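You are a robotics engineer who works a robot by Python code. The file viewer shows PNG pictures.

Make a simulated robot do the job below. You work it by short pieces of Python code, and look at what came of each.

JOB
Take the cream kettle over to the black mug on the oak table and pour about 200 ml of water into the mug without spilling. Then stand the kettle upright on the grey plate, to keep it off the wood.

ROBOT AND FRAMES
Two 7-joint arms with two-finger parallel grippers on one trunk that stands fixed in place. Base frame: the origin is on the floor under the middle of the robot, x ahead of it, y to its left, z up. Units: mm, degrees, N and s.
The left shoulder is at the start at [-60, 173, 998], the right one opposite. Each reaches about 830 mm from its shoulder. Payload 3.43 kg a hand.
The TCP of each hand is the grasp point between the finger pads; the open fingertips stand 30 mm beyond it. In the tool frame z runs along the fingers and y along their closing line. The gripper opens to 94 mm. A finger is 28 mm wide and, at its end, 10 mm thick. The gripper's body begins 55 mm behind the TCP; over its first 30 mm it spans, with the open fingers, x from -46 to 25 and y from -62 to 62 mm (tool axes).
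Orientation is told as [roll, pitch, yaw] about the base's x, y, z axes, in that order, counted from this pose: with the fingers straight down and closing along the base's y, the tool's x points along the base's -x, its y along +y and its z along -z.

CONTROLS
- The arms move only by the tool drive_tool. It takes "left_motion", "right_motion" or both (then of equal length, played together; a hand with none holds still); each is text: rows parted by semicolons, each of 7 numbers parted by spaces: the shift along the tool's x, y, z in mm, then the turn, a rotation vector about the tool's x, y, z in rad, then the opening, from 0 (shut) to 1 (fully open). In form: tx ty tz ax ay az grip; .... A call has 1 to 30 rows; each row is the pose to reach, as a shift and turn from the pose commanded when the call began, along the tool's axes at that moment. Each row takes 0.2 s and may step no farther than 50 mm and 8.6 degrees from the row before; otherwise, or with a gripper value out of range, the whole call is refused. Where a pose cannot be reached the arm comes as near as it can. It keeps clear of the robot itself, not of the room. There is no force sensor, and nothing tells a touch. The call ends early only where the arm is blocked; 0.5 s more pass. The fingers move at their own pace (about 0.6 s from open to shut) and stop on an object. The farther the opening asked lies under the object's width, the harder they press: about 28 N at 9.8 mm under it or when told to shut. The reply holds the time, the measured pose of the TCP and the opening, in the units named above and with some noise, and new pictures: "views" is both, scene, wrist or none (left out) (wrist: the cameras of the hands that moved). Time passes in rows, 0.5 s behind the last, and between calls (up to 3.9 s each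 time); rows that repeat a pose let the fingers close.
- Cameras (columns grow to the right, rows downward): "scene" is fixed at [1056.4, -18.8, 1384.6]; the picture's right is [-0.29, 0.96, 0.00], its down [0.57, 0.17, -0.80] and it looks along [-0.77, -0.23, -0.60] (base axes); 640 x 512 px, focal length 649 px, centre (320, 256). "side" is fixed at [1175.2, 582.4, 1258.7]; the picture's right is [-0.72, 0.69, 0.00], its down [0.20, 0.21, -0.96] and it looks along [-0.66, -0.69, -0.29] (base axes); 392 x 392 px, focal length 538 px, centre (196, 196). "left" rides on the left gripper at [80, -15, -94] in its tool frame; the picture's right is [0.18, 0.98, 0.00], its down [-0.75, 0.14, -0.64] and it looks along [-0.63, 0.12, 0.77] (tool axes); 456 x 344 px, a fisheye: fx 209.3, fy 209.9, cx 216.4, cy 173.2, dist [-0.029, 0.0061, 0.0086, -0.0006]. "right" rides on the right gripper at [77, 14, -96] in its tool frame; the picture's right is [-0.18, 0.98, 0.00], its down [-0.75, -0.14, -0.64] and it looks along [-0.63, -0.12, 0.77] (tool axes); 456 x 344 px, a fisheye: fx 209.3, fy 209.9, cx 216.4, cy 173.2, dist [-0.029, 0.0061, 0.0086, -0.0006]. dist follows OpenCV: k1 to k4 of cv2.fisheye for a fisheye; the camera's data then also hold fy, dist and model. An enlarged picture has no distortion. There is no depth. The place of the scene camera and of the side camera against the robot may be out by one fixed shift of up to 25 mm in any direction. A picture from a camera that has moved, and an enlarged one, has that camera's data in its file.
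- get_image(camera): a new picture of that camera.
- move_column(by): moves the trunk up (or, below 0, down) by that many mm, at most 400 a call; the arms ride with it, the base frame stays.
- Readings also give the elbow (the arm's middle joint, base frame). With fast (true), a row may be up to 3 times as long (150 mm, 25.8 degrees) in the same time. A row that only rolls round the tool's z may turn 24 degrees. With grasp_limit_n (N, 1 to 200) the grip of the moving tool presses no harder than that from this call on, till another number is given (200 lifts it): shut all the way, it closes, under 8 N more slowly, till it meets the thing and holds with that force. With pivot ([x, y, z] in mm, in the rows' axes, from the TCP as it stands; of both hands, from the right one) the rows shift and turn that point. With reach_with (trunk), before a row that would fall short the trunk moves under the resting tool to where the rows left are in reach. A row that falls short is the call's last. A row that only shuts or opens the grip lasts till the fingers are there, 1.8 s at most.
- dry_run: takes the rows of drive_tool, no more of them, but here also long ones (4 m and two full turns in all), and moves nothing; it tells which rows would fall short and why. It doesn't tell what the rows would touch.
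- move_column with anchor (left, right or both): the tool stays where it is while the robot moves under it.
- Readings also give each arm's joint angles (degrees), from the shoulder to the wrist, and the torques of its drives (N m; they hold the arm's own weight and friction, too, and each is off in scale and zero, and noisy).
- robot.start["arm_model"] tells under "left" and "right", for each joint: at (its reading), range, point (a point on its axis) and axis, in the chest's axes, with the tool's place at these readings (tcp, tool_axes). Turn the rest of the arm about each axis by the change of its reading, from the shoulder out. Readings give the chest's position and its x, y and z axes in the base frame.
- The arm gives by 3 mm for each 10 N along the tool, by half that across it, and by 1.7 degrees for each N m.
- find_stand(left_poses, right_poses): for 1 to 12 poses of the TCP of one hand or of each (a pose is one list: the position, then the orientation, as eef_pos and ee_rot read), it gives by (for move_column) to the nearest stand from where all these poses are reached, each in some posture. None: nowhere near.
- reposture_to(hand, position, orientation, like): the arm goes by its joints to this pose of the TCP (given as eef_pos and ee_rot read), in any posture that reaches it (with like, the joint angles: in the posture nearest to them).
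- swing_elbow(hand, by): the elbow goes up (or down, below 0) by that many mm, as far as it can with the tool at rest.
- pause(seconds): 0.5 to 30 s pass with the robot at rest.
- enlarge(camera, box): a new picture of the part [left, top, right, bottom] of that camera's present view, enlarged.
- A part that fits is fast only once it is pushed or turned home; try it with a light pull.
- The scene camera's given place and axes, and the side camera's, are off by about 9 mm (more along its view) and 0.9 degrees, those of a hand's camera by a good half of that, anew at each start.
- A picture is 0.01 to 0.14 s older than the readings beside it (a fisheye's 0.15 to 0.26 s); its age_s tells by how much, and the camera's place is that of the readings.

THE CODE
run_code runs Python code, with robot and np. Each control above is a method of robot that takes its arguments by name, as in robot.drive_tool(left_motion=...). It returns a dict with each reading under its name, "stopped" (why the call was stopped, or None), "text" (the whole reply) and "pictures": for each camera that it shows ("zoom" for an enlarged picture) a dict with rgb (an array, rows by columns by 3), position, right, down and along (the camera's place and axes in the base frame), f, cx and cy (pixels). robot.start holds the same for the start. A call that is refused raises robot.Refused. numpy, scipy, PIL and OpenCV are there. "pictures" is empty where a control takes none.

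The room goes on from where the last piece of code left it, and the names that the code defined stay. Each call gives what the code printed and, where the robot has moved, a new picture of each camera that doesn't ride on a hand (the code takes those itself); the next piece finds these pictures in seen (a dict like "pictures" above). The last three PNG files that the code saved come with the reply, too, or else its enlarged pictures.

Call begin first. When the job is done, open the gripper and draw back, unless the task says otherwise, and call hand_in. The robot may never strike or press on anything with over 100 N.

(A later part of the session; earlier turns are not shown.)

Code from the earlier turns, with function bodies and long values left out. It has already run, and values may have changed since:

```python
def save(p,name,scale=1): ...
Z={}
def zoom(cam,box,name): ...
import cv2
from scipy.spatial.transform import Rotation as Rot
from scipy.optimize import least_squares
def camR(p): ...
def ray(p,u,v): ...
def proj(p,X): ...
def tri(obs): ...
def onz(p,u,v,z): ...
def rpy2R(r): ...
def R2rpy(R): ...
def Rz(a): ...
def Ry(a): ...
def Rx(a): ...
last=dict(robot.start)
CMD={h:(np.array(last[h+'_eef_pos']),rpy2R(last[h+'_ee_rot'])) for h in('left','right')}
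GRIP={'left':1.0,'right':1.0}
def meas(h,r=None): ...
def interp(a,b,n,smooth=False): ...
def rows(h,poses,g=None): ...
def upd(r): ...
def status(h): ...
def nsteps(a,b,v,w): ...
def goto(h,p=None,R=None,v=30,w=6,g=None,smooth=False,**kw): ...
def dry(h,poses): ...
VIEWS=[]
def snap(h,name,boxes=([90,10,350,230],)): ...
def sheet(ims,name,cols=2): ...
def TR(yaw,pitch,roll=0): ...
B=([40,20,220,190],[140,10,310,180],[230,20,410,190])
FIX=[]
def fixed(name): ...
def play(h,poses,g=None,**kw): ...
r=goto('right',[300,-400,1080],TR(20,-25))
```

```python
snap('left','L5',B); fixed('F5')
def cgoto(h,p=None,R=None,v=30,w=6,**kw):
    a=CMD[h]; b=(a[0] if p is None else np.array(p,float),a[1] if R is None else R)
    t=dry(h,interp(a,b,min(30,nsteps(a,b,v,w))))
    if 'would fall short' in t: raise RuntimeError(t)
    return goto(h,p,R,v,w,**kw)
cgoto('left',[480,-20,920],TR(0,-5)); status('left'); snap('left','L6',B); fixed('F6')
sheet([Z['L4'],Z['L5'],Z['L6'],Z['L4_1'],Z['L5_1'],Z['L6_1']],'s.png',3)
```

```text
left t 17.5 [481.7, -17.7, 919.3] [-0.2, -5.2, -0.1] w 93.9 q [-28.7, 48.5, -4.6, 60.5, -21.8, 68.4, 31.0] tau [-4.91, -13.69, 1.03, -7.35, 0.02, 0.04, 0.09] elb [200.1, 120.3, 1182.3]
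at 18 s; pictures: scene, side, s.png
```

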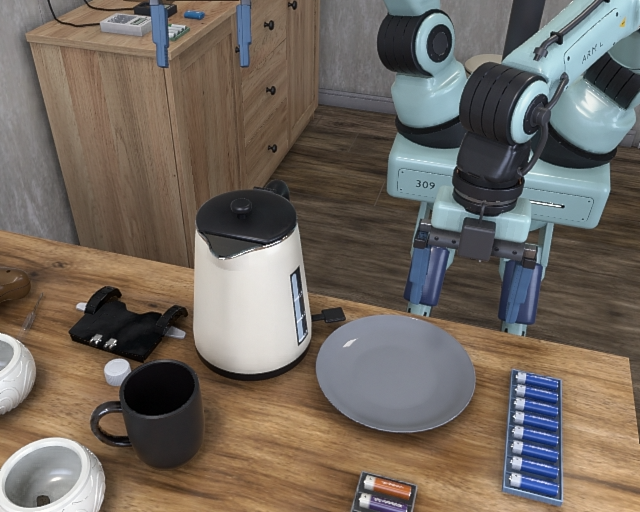

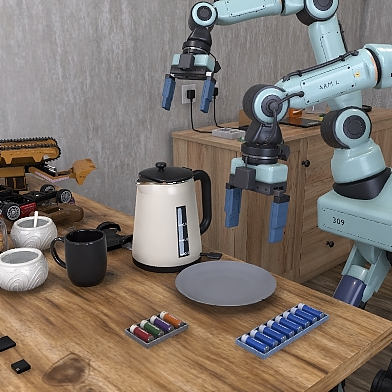

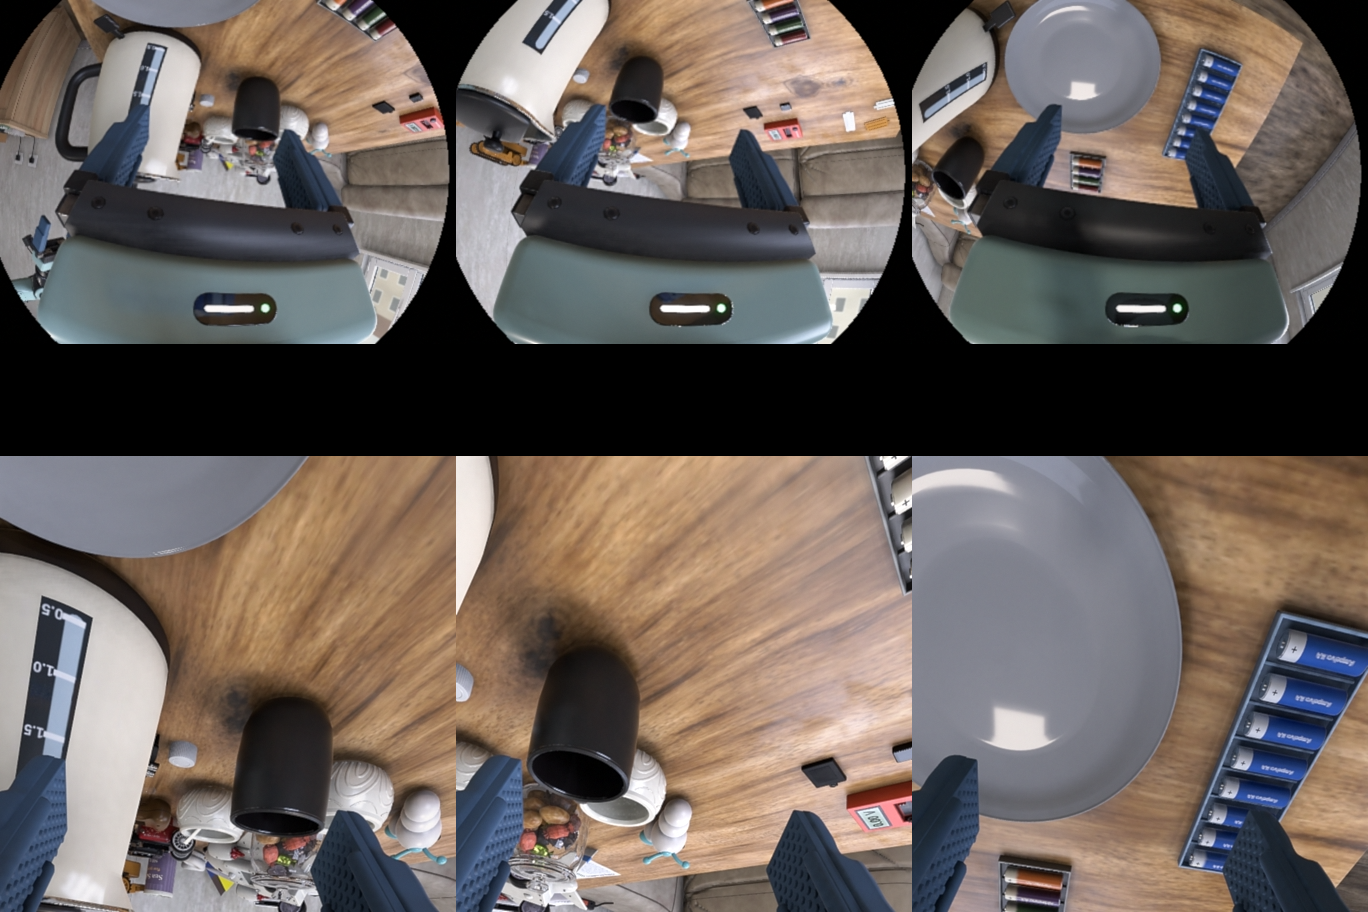

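```python
IMS=[]  # (cam, pic, viewname)
for d in VIEWS:
    for q in d['z']: IMS.append((d['h'],q,d['name']))
for b in ([0,260,315,512],[160,260,475,512],[325,260,640,512]):
    IMS.append(('scene',robot.enlarge(camera='scene',box=b)['pictures']['zoom'],'S'))
for b in ([0,230,160,390],[110,230,270,390],[220,232,380,392]):
    IMS.append(('side',robot.enlarge(camera='side',box=b)['pictures']['zoom'],'D'))
X0,X1,Y0,Y1,RES=330,900,-600,250,0.6
def rect(p,z):
    xs=np.arange(X0,X1,RES); ys=np.arange(Y0,Y1,RES)
    YY,XX=np.meshgrid(ys,xs); P=np.stack([XX.ravel(),YY.ravel(),np.full(XX.size,z)],1)
    uv=proj(p,P)-0.5; ok=((P-p['position'])@p['along']>10)
    H,W=p['rgb'].shape[:2]
    ok&=(uv[:,0]>2)&(uv[:,0]<W-3)&(uv[:,1]>2)&(uv[:,1]<H-3)
    im=cv2.remap(p['rgb'],uv[:,0].reshape(XX.shape).astype('f4'),uv[:,1].reshape(XX.shape).astype('f4'),cv2.INTER_CUBIC)
    ok=ok.reshape(XX.shape); im[~ok]=0
    return im,ok
ZT=755
RE=[rect(p,ZT) for _,p,_ in IMS]
sift=cv2.SIFT_create(contrastThreshold=0.01)
FE=[]
for im,ok in RE:
    g=cv2.cvtColor(im,cv2.COLOR_RGB2GRAY)
    m=cv2.erode(ok.astype('u1'),np.ones((15,15),'u1'))
    k,dsc=sift.detectAndCompute(g,m)
    FE.append((np.array([q.pt for q in k]).reshape(-1,2),dsc))
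print([len(f[0]) for f in FE])
bf=cv2.BFMatcher()
MT=[]
for i in range(len(IMS)):
    for j in range(i+1,len(IMS)):
        if IMS[i][2]==IMS[j][2] or len(FE[i][0])<5 or len(FE[j][0])<5: continue
        ms=[a for a,b in bf.knnMatch(FE[i][1],FE[j][1],k=2) if a.distance<0.8*b.distance]
        if len(ms)<8: continue
        A=FE[i][0][[m.queryIdx for m in ms]];Bq=FE[j][0][[m.trainIdx for m in ms]]
        k=np.linalg.norm(A-Bq,axis=1)*RES<45; A=A[k];Bq=Bq[k]
        if len(A)<8: continue
        Hm,inl=cv2.estimateAffine2D(A,Bq,ransacReprojThreshold=3)
        if Hm is None or inl.sum()<8: continue
        k=inl.ravel()>0; MT.append((i,j,A[k],Bq[k]))
from collections import Counter
c=Counter()
for i,j,A,Bq in MT: c[(IMS[i][2],IMS[j][2])]+=len(A)
print(c)
sheet([cv2.resize(RE[k][0],None,fx=.4,fy=.4) for k in (1,7,len(IMS)-5,len(IMS)-2)],'s.png')
```

```text
[1347, 2818, 815, 219, 798, 468, 490, 1282, 976, 1575, 4449, 3008, 583, 1300, 1096, 575, 2136, 2557, 381, 1059, 329, 372, 983, 998, 684, 1754, 1973, 1021, 2908, 2384, 1394, 1936, 2639, 3881, 3080, 3723, 8029, 6265, 4192]
Counter({('S', 'D'): 2539, ('L4', 'L5'): 2070, ('L1', 'L6'): 1638, ('L1', 'L2'): 1560, ('L1', 'L5'): 1496, ('L4', 'S'): 1485, ('L5', 'S'): 1389, ('L1', 'S'): 1244, ('L5', 'D'): 1229, ('R1', 'R2'): 1195, ('L1', 'D'): 1172, ('L0', 'L6'): 1089, ('L0', 'L1'): 1062, ('L6', 'S'): 1047, ('L1', 'L4'): 1006, ('L2', 'L5'): 968, ('L2', 'L4'): 953, ('L2', 'L6'): 949, ('L4', 'D'): 868, ('L2', 'S'): 804, ('L2', 'L3'): 735, ('L6', 'D'): 672, ('L2', 'D'): 570, ('L0', 'S'): 494, ('L1', 'L3'): 455, ('L0', 'L2'): 433, ('L3', 'L4'): 423, ('R0', 'R1'): 376, ('L0', 'R2'): 355, ('L3', 'L6'): 309, ('R0', 'R2'): 307, ('L3', 'L5'): 294, ('L0', 'R1'): 293, ('L0', 'D'): 291, ('L3', 'S'): 273, ('L4', 'L6'): 258, ('L5', 'L6'): 240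, ('L1', 'R2'): 237, ('L0', 'R0'): 197, ('R2', 'S'): 195, ('R1', 'R3'): 191, ('R1', 'L1'): 171, ('R2', 'R3'): 168, ('R0', 'R3'): 159, ('R1', 'S'): 159, ('L0', 'R3'): 123, ('R2', 'L2'): 121, ('L0', 'L3'): 113, ('R0', 'L1'): 111, ('R2', 'L6'): 107, ('L3', 'D'): 107, ('R2', 'L3'): 94, ('R1', 'L6'): 81, ('L2', 'R3'): 77, ('R3', 'L3'): 76, ('R1', 'L2'): 68, ('R0', 'L3'): 65, ('R2', 'L4'): 65, ('R0', 'L2'): 64, ('R1', 'L3'): 57, ('R2', 'L5'): 56, ('R0', 'L6'): 54, ('R0', 'S'): 50, ('R2', 'D'): 50, ('R1', 'L5'): 49, ('R3', 'S'): 44, ('L0', 'L4'): 42, ('L1', 'R3'): 42, ('R1', 'L4'): 38, ('R3', 'L6'): 30, ('L0', 'L5'): 25, ('R3', 'L4'): 24, ('R0', 'L4'): 16, ('R1', 'D'): 16})
at 18 s; pictures: s.png
```

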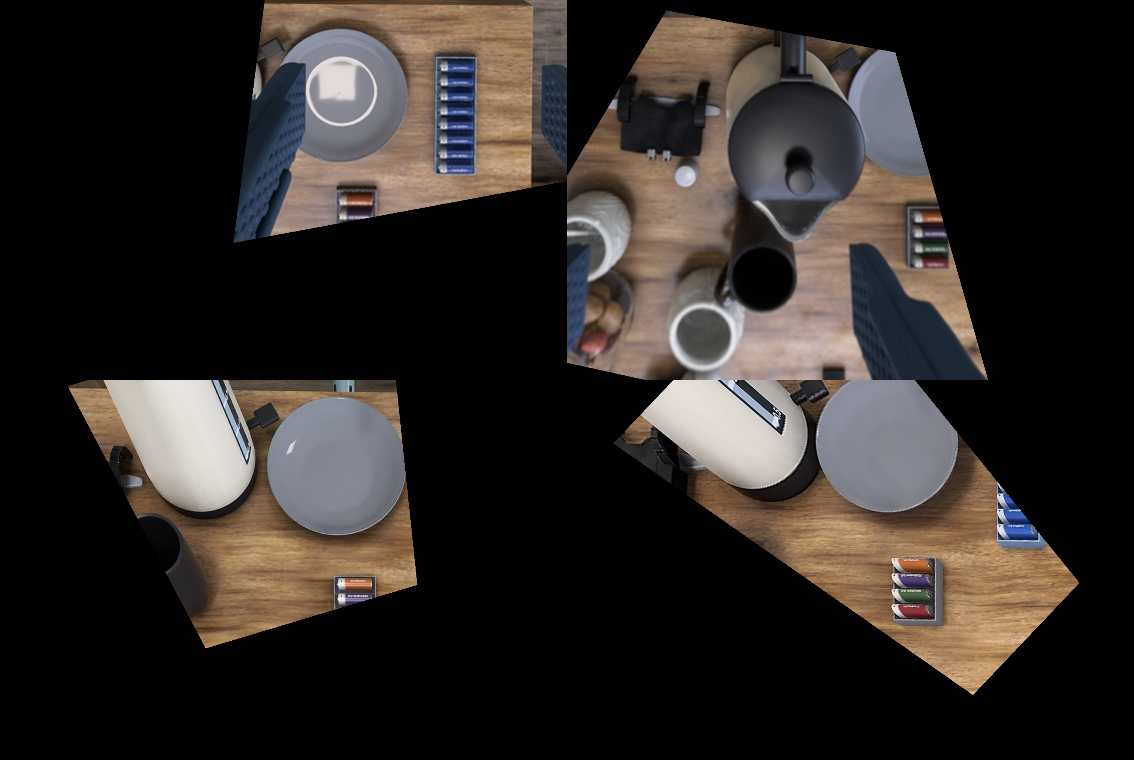

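```python
rng=np.random.default_rng(0)
OB=[]
for i,j,A,Bq in MT:
    k=rng.permutation(len(A))[:40]
    def dirs(p,A):
        P=np.stack([X0+A[:,1]*RES,Y0+A[:,0]*RES,np.full(len(A),ZT)],1)
        c=(P-p['position'])@camR(p).T; return c/np.linalg.norm(c,axis=1)[:,None]
    OB.append((i,j,dirs(IMS[i][1],A[k]),dirs(IMS[j][1],Bq[k])))
cams=['left','right','scene','side']; vn=[d['name'] for d in VIEWS]
def orth(R):
    U,S,Vt=np.linalg.svd(R); return U@Vt
def corr(p,c,v=None):
    R=orth(camR(p)); pos=np.array(p['position'],float)
    c=np.array(c)+(0 if v is None else v)
    pos=pos+R.T@c[:3]; R=Rot.from_rotvec(np.radians(c[3:])).as_matrix()@R
    return pos,R
def poses(x):
    out=[]
    for cam,p,n in IMS:
        k=cams.index(cam); v=x[25+6*vn.index(n):31+6*vn.index(n)] if n in vn else None
        out.append(corr(p,x[6*k:6*k+6],v))
    return out
def res(x,raw=False):
    ps=poses(x); z=x[24]; r=[]
    for i,j,a,b in OB:
        da=a@ps[i][1]; db=b@ps[j][1]
        Pa=ps[i][0]+da*((z-ps[i][0][2])/da[:,2])[:,None]; Pb=ps[j][0]+db*((z-ps[j][0][2])/db[:,2])[:,None]
        r.append((Pa-Pb)[:,:2].ravel())
    r=np.concatenate(r)
    if raw: return r
    r=np.sign(r)*np.sqrt(np.log1p((r/SC)**2))*W
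    pri=np.concatenate([x[:12]/np.tile([3,3,3,.35,.35,.35],2),x[12:24]/np.tile([15,15,15,.6,.6,.6],2),x[25:]/np.tile([.4,.4,.4,.08,.08,.08],len(vn))])
    return np.concatenate([r,pri])
x=np.zeros(25+6*len(vn)); x[24]=755; W=0.5
for SC in (10,3,1,0.6):
    s=least_squares(res,x,max_nfev=15,x_scale='jac'); x=s.x; r=res(x,True)
    print(SC,np.median(abs(r)),x[24])
print(x[:24].reshape(4,6)); print(x[25:].reshape(-1,6))
cov=np.linalg.inv(s.jac.T@s.jac); print(np.sqrt(np.diag(cov))[:25])
XC=x.copy()
```

```text
10 0.5718977031946935 747.1391892264664
3 0.2467314664932445 749.1837337471334
1 0.18985223350236424 749.9944862545268
0.6 0.1860872189952545 750.2234221572746
[[ -0.99  10.68   1.62   0.35  -0.36   0.26]
 [ -0.68  -0.11   1.16  -0.34   0.11   0.02]
 [ -9.53  10.52   9.12   0.06  -1.04   0.56]
 [-13.18  10.02  -4.28   0.3    0.23   0.06]]
[[-0.36  0.27  0.08  0.17  0.02 -0.02]
 [ 0.05  0.05 -0.13 -0.03  0.02  0.1 ]
 [ 0.22 -0.61  0.46 -0.09 -0.08 -0.09]
 [-0.38 -0.33 -0.63 -0.17 -0.1   0.23]
 [-0.45  0.05  0.11  0.05  0.02 -0.03]
 [ 1.79  0.4   0.25 -0.06 -0.46  0.2 ]
 [ 0.17  0.51 -0.42  0.06  0.04  0.02]
 [-0.13 -0.38 -0.42 -0.24 -0.1  -0.03]
 [-1.44 -0.06  0.92  0.06  0.19 -0.08]
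 [ 0.57  0.27 -0.64  0.07  0.07 -0.17]
 [-0.08  0.01  0.47  0.18  0.36 -0.13]]
[0.4  0.73 0.4  0.03 0.06 0.04 0.56 0.76 0.52 0.05 0.06 0.06 0.76 0.55 1.1  0.02 0.05 0.04 1.15 0.67 1.41 0.02 0.06 0.02 0.77]
at 18 s; pictures: none, as the robot has not moved
```

```python
def C(p,cam,view=None):
    k=cams.index(cam); v=XC[25+6*vn.index(view):31+6*vn.index(view)] if view in vn else None
    pos,R=corr(p,XC[6*k:6*k+6],v); q=dict(p); q['position']=pos; q['right'],q['down'],q['along']=R; return q
def draw(p,curves,scale=2,crop=None,col=(255,0,0),dots=False):
    im=cv2.resize(p['rgb'],None,fx=scale,fy=scale,interpolation=cv2.INTER_CUBIC).copy()
    for c in curves:
        uv=proj(p,np.array(c))*scale-0.5
        if dots or len(uv)==1:
            for a in uv: cv2.circle(im,(int(a[0]*16),int(a[1]*16)),20,col,-1,cv2.LINE_AA,4)
        else: cv2.polylines(im,[np.clip(uv*16,-1e6,1e6).astype('i4')],False,col,1,cv2.LINE_AA,4)
    if crop is not None:
        l,t,r,b=[max(0,int(a*scale)) for a in crop]; im=im[t:b,l:r]
    return im
def tips(pose,w=94):
    p,R=pose; out=[]
    for s in(-1,1):
        c=np.array([[-14,s*w/2,30],[14,s*w/2,30],[14,s*(w/2+10),30],[-14,s*(w/2+10),30],[-14,s*w/2,30]]); out.append(c@R.T+p)
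        for xx in(-14,14): out.append(np.array([[xx,s*w/2,30],[xx,s*w/2,-55]])@R.T+p)
    return out
ims=[]
for F,h in ((FIX[0],'right'),(FIX[2],'left'),(FIX[4],'left'),(FIX[5],'left')):
    for c in('scene','side'):
        p=C(F[c],c); u,v=proj(p,F[h][0])[0]; s=5 if c=='scene' else 8; hw=200/s*1.6
        ims.append(cv2.resize(draw(p,tips(F[h]),s,[u-hw,max(0,v-hw),u+hw,max(0,v-hw)+2*hw]),(400,400)))
sheet(ims,'s.png',4)
ims=[]
for n,h in(('L6','left'),('R3','right')):
    d=VIEWS[vn.index(n)]; ims.append(draw(C(d['raw'],h),tips(d['pose']),3,[60,60,380,240]))
sheet(ims,'s2.png',1)
```

```text
at 18 s; pictures: s.png, s2.png
```

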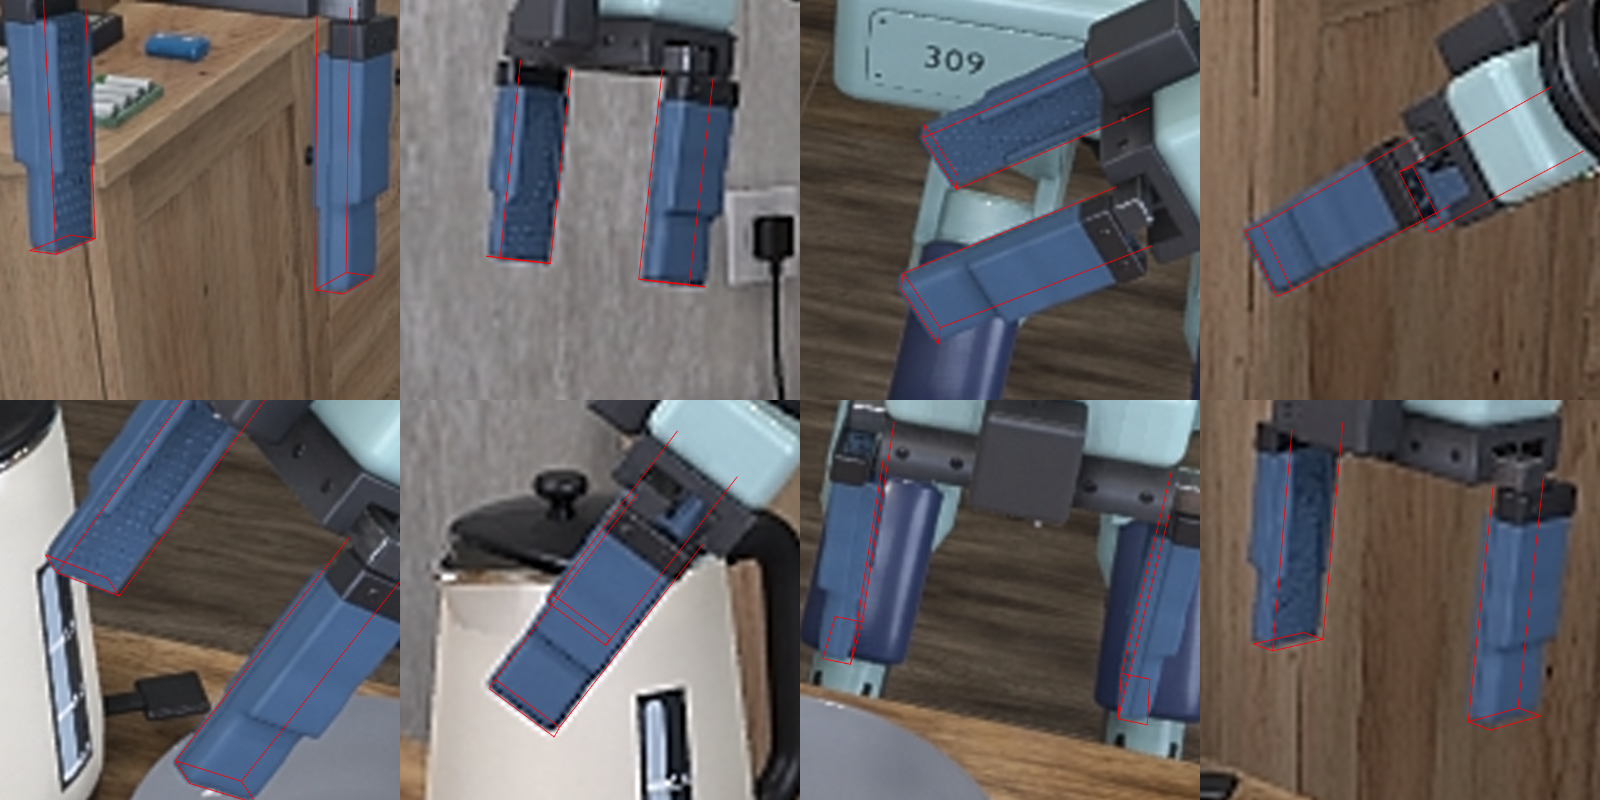

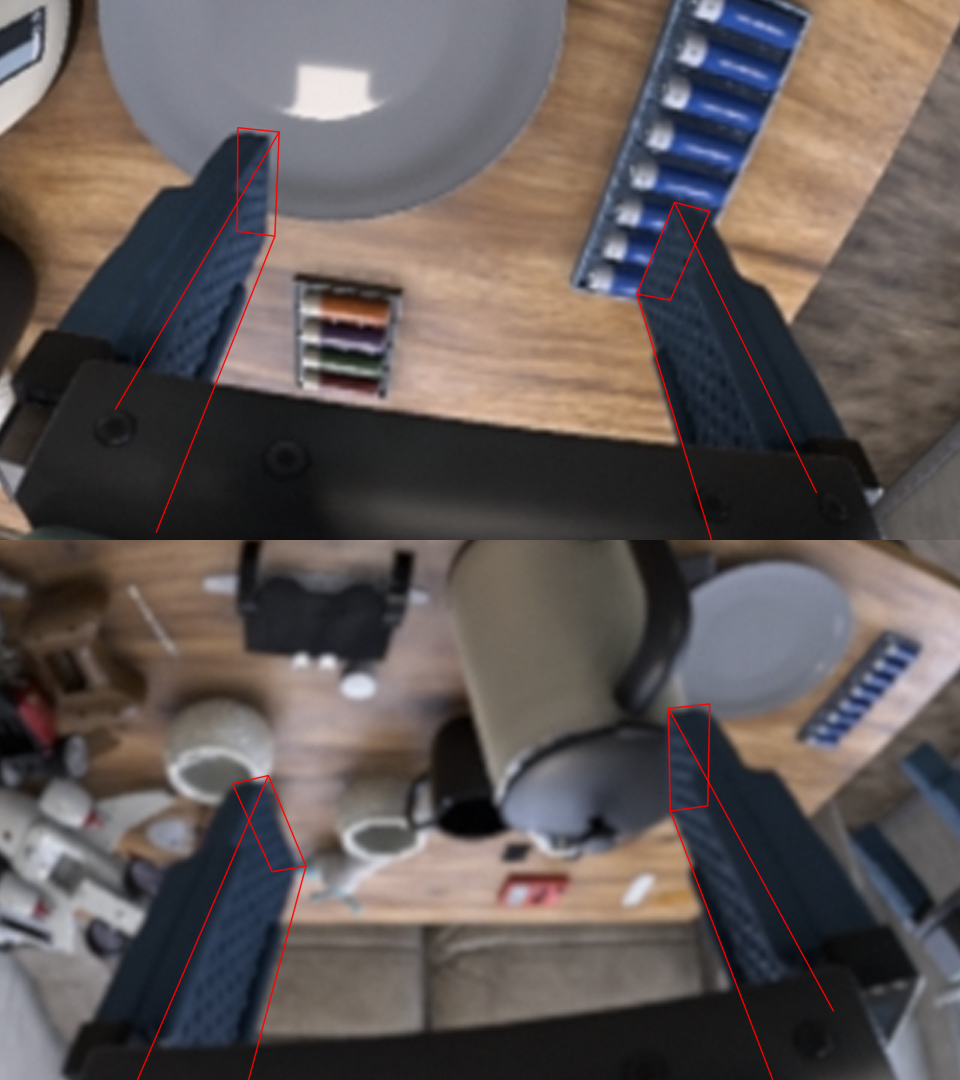

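```python
P={}
for n in('sc_k','sc_g','sc_m'): P[n]=C(Z[n],'scene')
for n in('si_k','si_g','si_m','si_p'): P[n]=C(Z[n],'side')
P['r_k']=C(Z['r_k'],'right','R0'); P['l_k']=C(Z['l_k'],'left','L0'); P['L3_k']=C(Z['L3_k'],'left','L3')
for d in VIEWS:
    for i,q in enumerate(d['z']): P[d['name']+'_%d'%i]=C(q,d['h'],d['name'])
pts={'knob':[(P['sc_k'],259,93),(P['si_k'],146,61),(P['r_k'],228,380),(P['L3_k'],250,435)],
'spout':[(P['sc_k'],213,210),(P['si_k'],80,113),(P['r_k'],236,416),(P['L3_k'],327,409)],
'paddle':[(P['sc_g'],441,302),(P['si_g'],307,335),(P['r_k'],316,146),(P['L3_k'],240,92)]}
for k,o in pts.items(): print(k,tri(o))
def circ(c,r,n=72):
    a=np.linspace(0,2*np.pi,n+1); return np.stack([c[0]+r*np.cos(a),c[1]+r*np.sin(a),np.full(n+1,c[2])],1)
def fitcirc(obs,x0):
    def f(x): return [np.hypot(*(onz(p,u,v,x[2])[:2]-x[:2]))-x[3] for p,l in obs for u,v in l]
    s=least_squares(f,x0); print(s.x,np.round(s.fun,1)); return s.x
mug=fitcirc([(P['sc_m'],[(221,200),(370,93),(477,165),(330,284),(260,270),(440,245),(290,113)]),(P['si_m'],[(134,108),(296,96),(215,73),(215,133)])],[620,-310,850,40])
plate=fitcirc([(P['si_p'],[(43,200),(326,208),(180,141),(200,268)]),(P['L2_1'],[(123,120),(270,288),(400,235)]),(P['L6_1'],[(270,190),(100,365)])],[460,-80,775,100])
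ims=[draw(P['sc_m'],[circ(mug[:3],mug[3])],1),draw(P['si_m'],[circ(mug[:3],mug[3])],1.3),draw(P['L5_1'],[circ(mug[:3],mug[3])],1.1),draw(P['si_p'],[circ(plate[:3],plate[3])],1.3),draw(P['L2_1'],[circ(plate[:3],plate[3])],1.1),draw(P['L6_1'],[circ(plate[:3],plate[3])],1.1)]
sheet(ims,'s.png',3)
```

```text
knob (array([ 482.25, -280.31,  974.75]), [0.2, 0.3, 1.8, 1.7])
spout (array([ 549.31, -281.06,  944.11]), [0.9, 0.7, 0.8, 0.7])
paddle (array([ 414.05, -183.96,  774.  ]), [0.3, 0.7, 0.6, 0.8])
[ 660.92 -307.86  850.29   41.18] [-0.1 -0.3 -0.4 -0.5  0.3  0.1 -0.2 -0.7 -0.3  1.1  1. ]
[484.88 -83.74 771.56  99.15] [ 0.4  0.  -0.1 -0.3  0.8 -1.1  4.  -0.7 -3. ]
at 18 s; pictures: s.png
```

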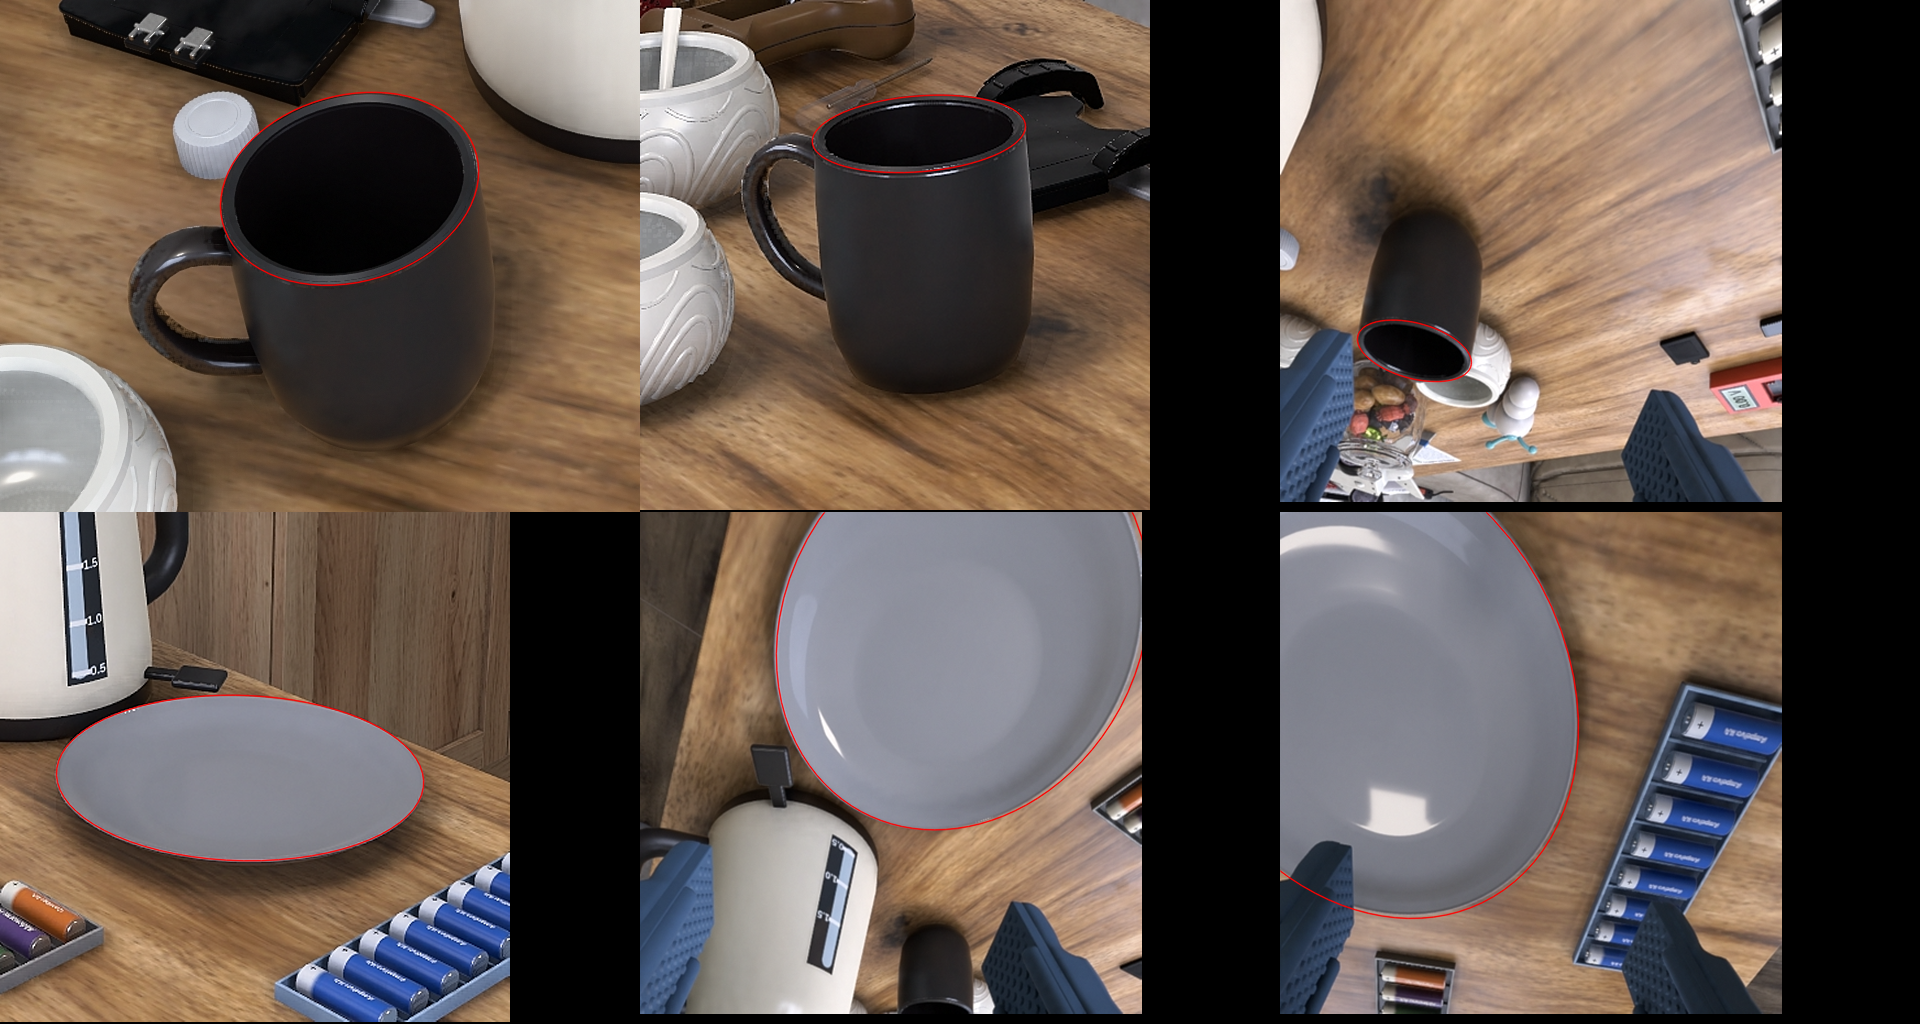

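```python
def planeview(p,O,e1,e2,a,b,res=0.3,grid=20):
    us=np.arange(a[0],a[1],res); vs=np.arange(b[1],b[0],-res)
    U,V=np.meshgrid(us,vs); Pp=np.array(O)+U.reshape(-1,1)*np.array(e1)+V.reshape(-1,1)*np.array(e2)
    uv=proj(p,Pp)-0.5
    im=cv2.remap(p['rgb'],uv[:,0].reshape(U.shape).astype('f4'),uv[:,1].reshape(U.shape).astype('f4'),cv2.INTER_CUBIC).copy()
    ov=im.copy()
    for u in range(int(np.ceil(a[0]/grid)*grid),int(a[1]),grid):
        x=int((u-a[0])/res); cv2.line(ov,(x,0),(x,im.shape[0]),(0,255,0),1); cv2.putText(im,str(u),(x+1,12),0,0.38,(255,255,0),1); cv2.putText(ov,str(u),(x+1,12),0,0.38,(255,255,0),1)
    for v in range(int(np.ceil(b[0]/grid)*grid),int(b[1]),grid):
        y=int((b[1]-v)/res); cv2.line(ov,(0,y),(im.shape[1],y),(0,255,0),1); cv2.putText(im,str(v),(1,y-1),0,0.38,(255,255,0),1); cv2.putText(ov,str(v),(1,y-1),0,0.38,(255,255,0),1)
    return cv2.addWeighted(im,.65,ov,.35,0)
sheet([planeview(P['L3_k'],[0,-280,0],[1,0,0],[0,0,1],(320,580),(740,990)),planeview(P['si_k'],[0,-280,0],[1,0,0],[0,0,1],(320,580),(740,990))],'s.png')
sheet([planeview(P['r_k'],[0,0,925],[0,1,0],[1,0,0],(-370,-190),(320,580)),planeview(P['R2_1'],[0,0,944],[0,1,0],[1,0,0],(-370,-190),(320,580))],'s2.png')
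p=P['si_m']; d=np.array([mug[0],mug[1],0])-p['position']*[1,1,0]; d/=np.linalg.norm(d); e1=np.cross(d,[0,0,1])
p2=P['L4_1']; d2=np.array([mug[0],mug[1],0])-p2['position']*[1,1,0]; d2/=np.linalg.norm(d2); e12=np.cross(d2,[0,0,1])
sheet([planeview(p,[mug[0],mug[1],750],e1,[0,0,1],(-60,60),(-20,120),.18,10),planeview(p2,[mug[0],mug[1],750],e12,[0,0,1],(-60,60),(-20,120),.18,10)],'s3.png')
```

```text
at 18 s; pictures: s.png, s2.png, s3.png
```

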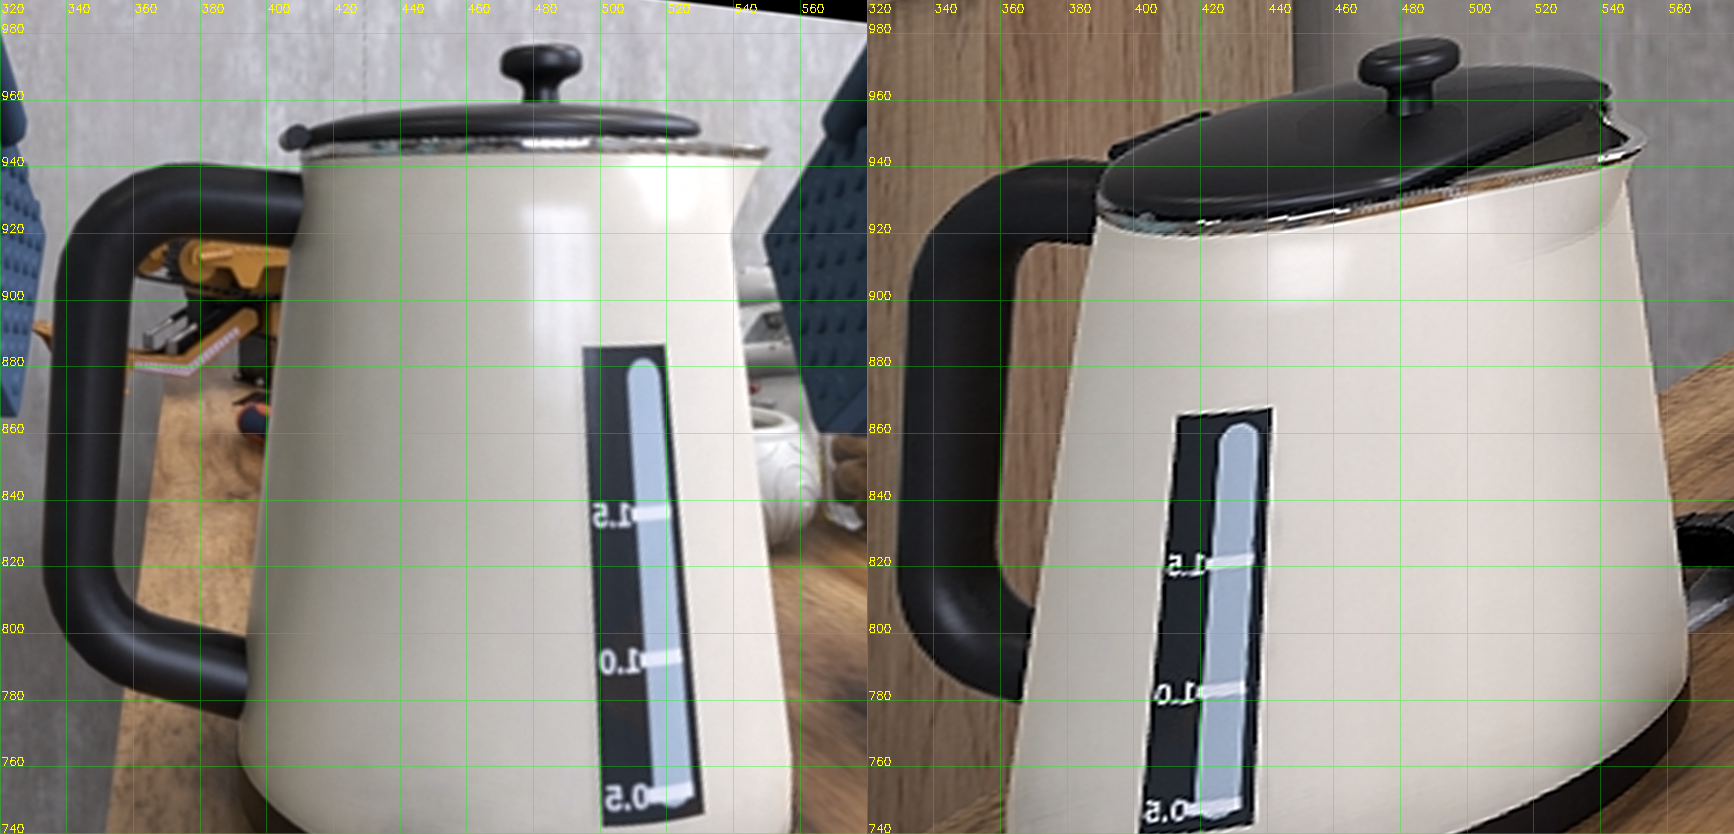

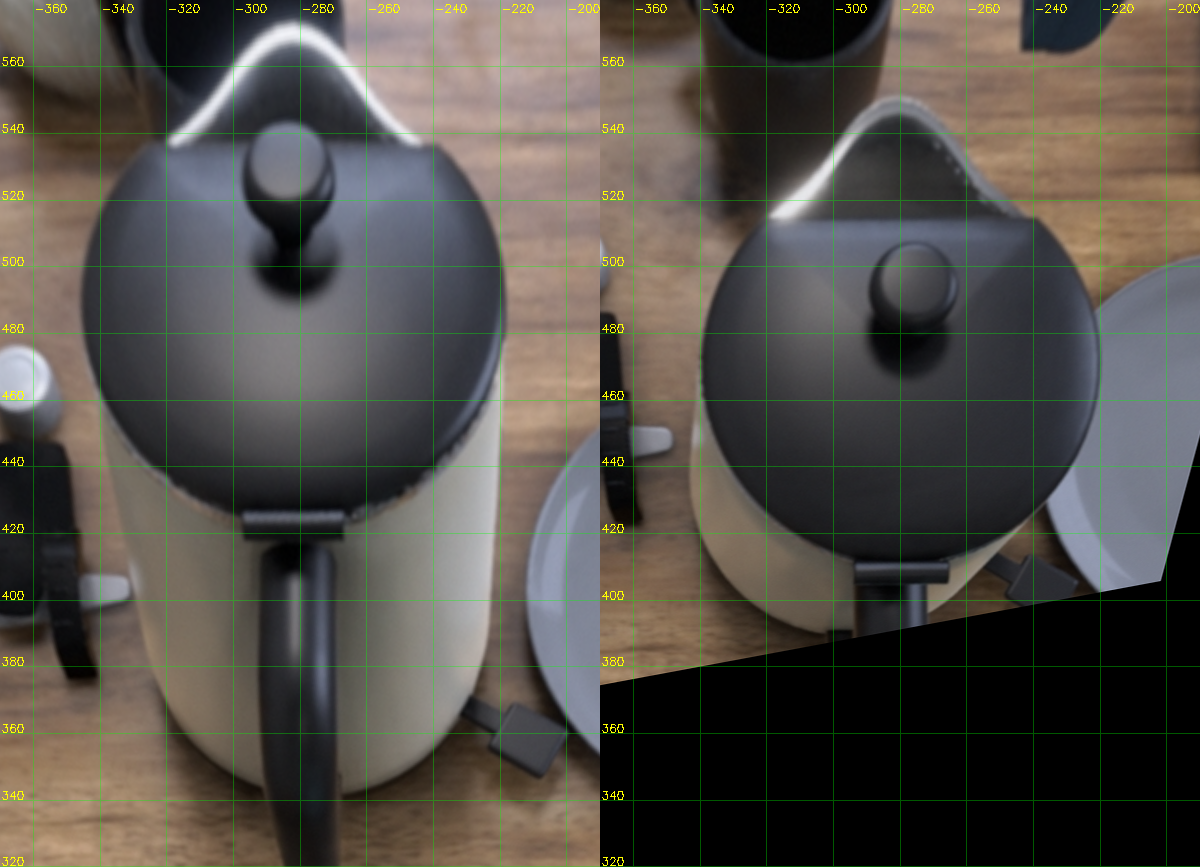

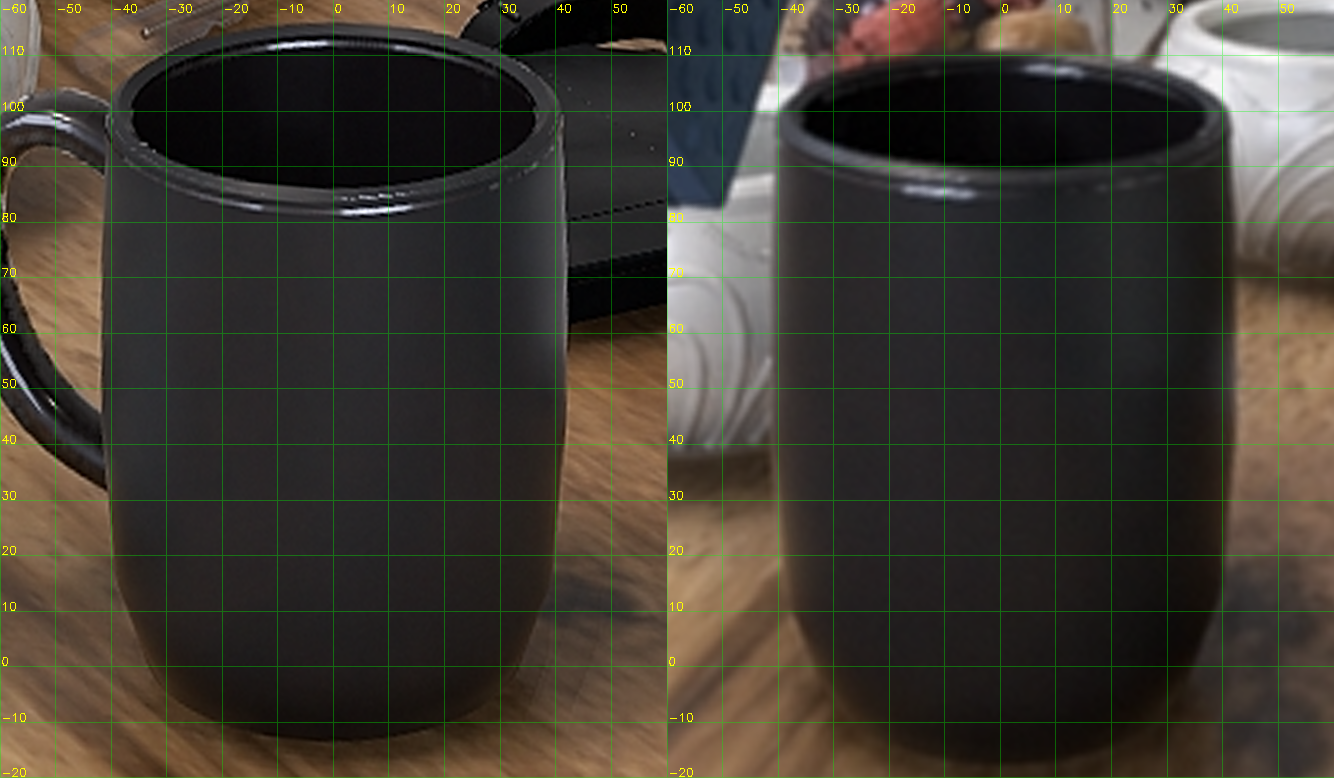

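```python
AM=robot.start['arm_model']
def fk(h,q,chest=None):
    m=AM[h]; R=np.eye(3); t=np.zeros(3); pts=[];axs=[]
    for i in range(7):
        a=np.array(m['axis'][i],float); a/=np.linalg.norm(a); p=np.array(m['point'][i],float)
        pts.append(R@p+t); axs.append(R@a)
        Ri=Rot.from_rotvec(a*np.radians(q[i]-m['at'][i])).as_matrix()
        t=R@(p-Ri@p)+t; R=R@Ri
    cp,cR=chest or (np.array(last['chest position']),orth(np.array(last['chest axes']).T))
    T=R@orth(np.array(m['tool_axes']).T)
    return cR@(R@np.array(m['tcp'])+t)+cp,cR@T,np.array(pts)@cR.T+cp,np.array(axs)@cR.T
for h in('left','right'):
    p,R,pts,_=fk(h,last[h+'_joint angles']); print(p,R2rpy(R),last[h+'_eef_pos'],last[h+'_ee_rot'],pts[3],last[h+'_elbow'])
def ik(h,p,R,q0,wreg=0.02,chest=None):
    rg=np.array(AM[h]['range'])
    def f(q):
        a,b,_,_=fk(h,q,chest); return np.concatenate([a-p,np.degrees(Rot.from_matrix(R.T@b).as_rotvec())*4,wreg*(q-q0)])
    s=least_squares(f,np.clip(q0,rg[:,0]+1,rg[:,1]-1),bounds=(rg[:,0],rg[:,1])); return s.x,np.linalg.norm(s.fun[:6])
S0=C(robot.start['pictures']['scene'],'scene'); D0=C(robot.start['pictures']['side'],'side')
print('cabinet corners',tri([(S0,169,54),(D0,241,148)]),tri([(S0,27,33),(D0,172,132)]))
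print('table edge',onz(S0,0,231,750),onz(S0,350,302,750),onz(S0,629,357,750))
print('chest box',tri([(S0,390,158),(D0,318,199)]))
for roll in(0,180):
    R=TR(0,-110,roll); sols=[]
    for k in range(40):
        q,e=ik('right',np.array([371.5,-280.5,917]),R,rng.uniform(*np.array(AM['right']['range']).T)*0.8,0.002)
        if e<0.5: sols.append((q,fk('right',q)[2][3]))
    print(roll)
    for q,e in sorted(sols,key=lambda a:a[1][2])[::2]: print(q.round(0),e.round(0))
zoom('scene',[400,150,560,330],'g1'); zoom('side',[205,130,315,250],'g2')
```

```text
[482.43 -16.62 920.59] [-0.1  -5.15  0.02] [481.7, -17.7, 919.3] [-0.2, -5.2, -0.1] [ 203.5   121.16 1180.33] [200.1, 120.3, 1182.3]
[ 299.05 -399.11 1086.46] [  0.1  -24.96  19.87] [299.6, -399.2, 1084.5] [0.1, -24.9, 20.0] [ -34.75 -271.12 1306.54] [-31.1, -268.0, 1304.5]
cabinet corners (array([-383.12, -829.88,  790.29]), [1.0, 1.0]) (array([ -361.37, -1222.71,   805.18]), [0.6, 0.6])
table edge [ 356.09 -769.94  750.  ] [ 355.79 -174.65  750.  ] [352.45 208.4  750.  ]
chest box (array([  28.11, -185.84,  816.82]), [1.2, 1.2])
0
[ 92.  92.  76. 135. 121.  48. 109.] [ -54. -468.  865.]
[-38. 118. -88. 135.  51. -94.  90.] [169.  18. 871.]
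[ -91.  -84. -108.  135.  -60.  -56.  -65.] [ -35. -482.  905.]
[ -93.  -78. -112.  135.  -60.  -61.  -61.] [ -20. -488.  932.]
[ -93.  -78. -112.  135.  120.   62.  119.] [ -18. -488.  937.]
[ 87.  77.  67. 135. -60. -63. -60.] [ -16. -489.  939.]
[ 85.  73.  65. 135. -59. -67. -58.] [  -5. -490.  958.]
[ 77.  61.  54. 135. -57. -80. -49.] [  39. -481. 1020.]
[ 76.  60.  54. 135. -56. -80. -49.] [  42. -480. 1024.]
[ 54.  45.  28. 135. 132. 100. 146.] [ 116. -425. 1102.]
[  24.   40.   -5.  135.  -36. -115.  -17.] [ 178. -341. 1140.]
[  24.   40.   -5.  135.  -36. -115.  -17.] [ 178. -341. 1140.]
[  24.   40.   -5.  135.  -36. -115.  -17.] [ 178. -341. 1140.]
180
[ 95. 118.  88. 135. -45. -26.  81.] [ -86. -389.  758.]
[ -91.  -84. -108.  135.  120.   56.  -65.] [ -35. -482.  905.]
[ -91.  -84. -108.  135.  -60.  -56.  115.] [ -35. -482.  905.]
[ 81.  67.  60. 135. -58. -73. 126.] [  15. -488.  988.]
[ -34.   90.  -75.  135. -144.  115.   68.] [230. -27. 998.]
[ -34.   90.  -75.  135. -144.  115.   68.] [230. -27. 998.]
[ 69.  53.  45. 135. 126.  89. -43.] [  72. -463. 1060.]
[ 40.  41.  12. 135. 137. 108. -26.] [ 149. -385. 1126.]
[  30.   40.    1.  135.  -38. -113.  160.] [ 168. -359. 1136.]
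[  28.   40.   -1.  135.  -37. -113.  161.] [ 172. -352. 1138.]
[  24.   40.   -5.  135.  -36. -115.  163.] [ 178. -342. 1140.]
[  24.   40.   -5.  135.  -36. -115.  163.] [ 178. -341. 1140.]
g1 (512, 640, 3) {'position': array([1056.4,  -18.8, 1384.6]), 'right': array([-0.29,  0.96,  0.  ]), 'down': array([ 0.57,  0.17, -0.8 ]), 'along': array([-0.77, -0.23, -0.6 ]), 'f': 1847.3, 'cx': -135.1, 'cy': 301.5, 'age_s': 0.054}
g2 (392, 392, 3) {'position': array([1175.2,  582.4, 1258.7]), 'right': array([-0.72,  0.69,  0.  ]), 'down': array([ 0.2 ,  0.21, -0.96]), 'along': array([-0.66, -0.69, -0.29]), 'f': 1759.1, 'cx': -13.1, 'cy': 215.6, 'age_s': 0.05}
at 18 s; pictures: g1.png, g2.png
```

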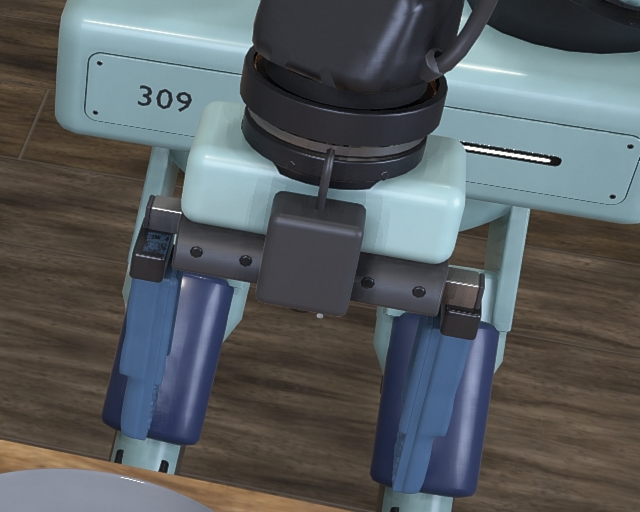

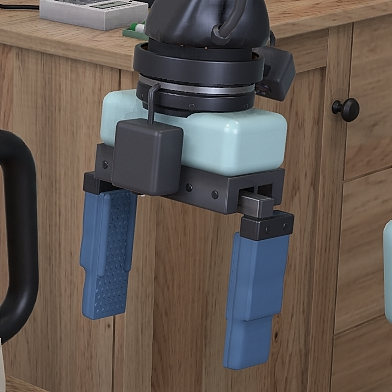

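```python
def box(lo,hi,pose):
    p,R=pose; out=[]
    import itertools
    for ax in range(3):
        o=[a for a in range(3) if a!=ax]
        for u,v in itertools.product((0,1),(0,1)):
            a=np.zeros((2,3)); a[:,ax]=[lo[ax],hi[ax]]; a[:,o[0]]=(lo,hi)[u][o[0]]; a[:,o[1]]=(lo,hi)[v][o[1]]; out.append(a@R.T+p)
    return out
pl=meas('left')
cv=box([-46,-16,-93],[-20,16,-55],pl)+box([-20,-50,-75],[20,50,-55],pl)+tips(pl)
sheet([draw(C(Z['g1'],'scene'),cv,1.5),draw(C(Z['g2'],'side'),cv,2)],'s.png')
# handle centre line
HC=np.array([(396,785),(372,790),(358,797),(348,808),(344,823),(349,904),(353,917),(362,926),(375,930),(410,927)],float)
HC3=np.stack([HC[:,0],np.full(len(HC),-280.3),HC[:,1]],1)
def outline(p,Cl,r):
    t=np.gradient(Cl,axis=0); v=Cl-p['position']; n=np.cross(t,v); n/=np.linalg.norm(n,axis=1)[:,None]
    return [Cl+r*n,Cl-r*n]
ims=[draw(P[n],outline(P[n],HC3,10.7),s,c) for n,s,c in(('L3_k',2.2,[60,140,260,400]),('L1_0',2.2,[80,190,280,380]),('si_k',2.4,[190,50,330,270]),('R3_1',2.2,[240,110,400,350]),('r_k',2.2,[130,50,270,290]),('L4_0',2.8,[200,270,340,440]))]
sheet(ims,'s2.png',3)
Rg=TR(0,-110,180)
qpre,e=ik('right',np.array([300,-420,1010.]),TR(0,-95,180),np.array([70,55,45,130,120,75,-45.]));print(qpre,e,fk('right',qpre)[2][3])
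q0=np.array(last['right_joint angles'])
for s in np.linspace(0,1,11):
    p,R,pts,_=fk('right',q0+(qpre-q0)*s); print(p.round(0),(p+30*R[:,2]).round(0),pts[3].round(0))
```

```text
[ 89.41   6.97  35.45 137.39 120.47  79.87   8.94] 0.01498620460388856 [   1.53 -344.77 1266.52]
[ 299. -399. 1086.] [ 311. -395. 1059.] [ -35. -271. 1307.]
[ 300. -367. 1061.] [ 311. -358. 1035.] [ -24. -273. 1305.]
[ 301. -340. 1043.] [ 313. -325. 1020.] [ -15. -277. 1302.]
[ 304. -319. 1033.] [ 318. -301. 1013.] [  -7. -283. 1299.]
[ 310. -306. 1029.] [ 325. -286. 1012.] [   0. -290. 1295.]
[ 316. -303. 1028.] [ 334. -282. 1016.] [   5. -298. 1291.]
[ 322. -310. 1028.] [ 343. -290. 1021.] [   8. -306. 1286.]
[ 325. -327. 1028.] [ 350. -310. 1025.] [  10. -316. 1281.]
[ 324. -352. 1026.] [ 352. -340. 1025.] [   9. -325. 1276.]
[ 316. -384. 1020.] [ 346. -378. 1022.] [   6. -335. 1271.]
[ 300. -420. 1010.] [ 330. -420. 1013.] [   2. -345. 1267.]
at 18 s; pictures: s.png, s2.png
```

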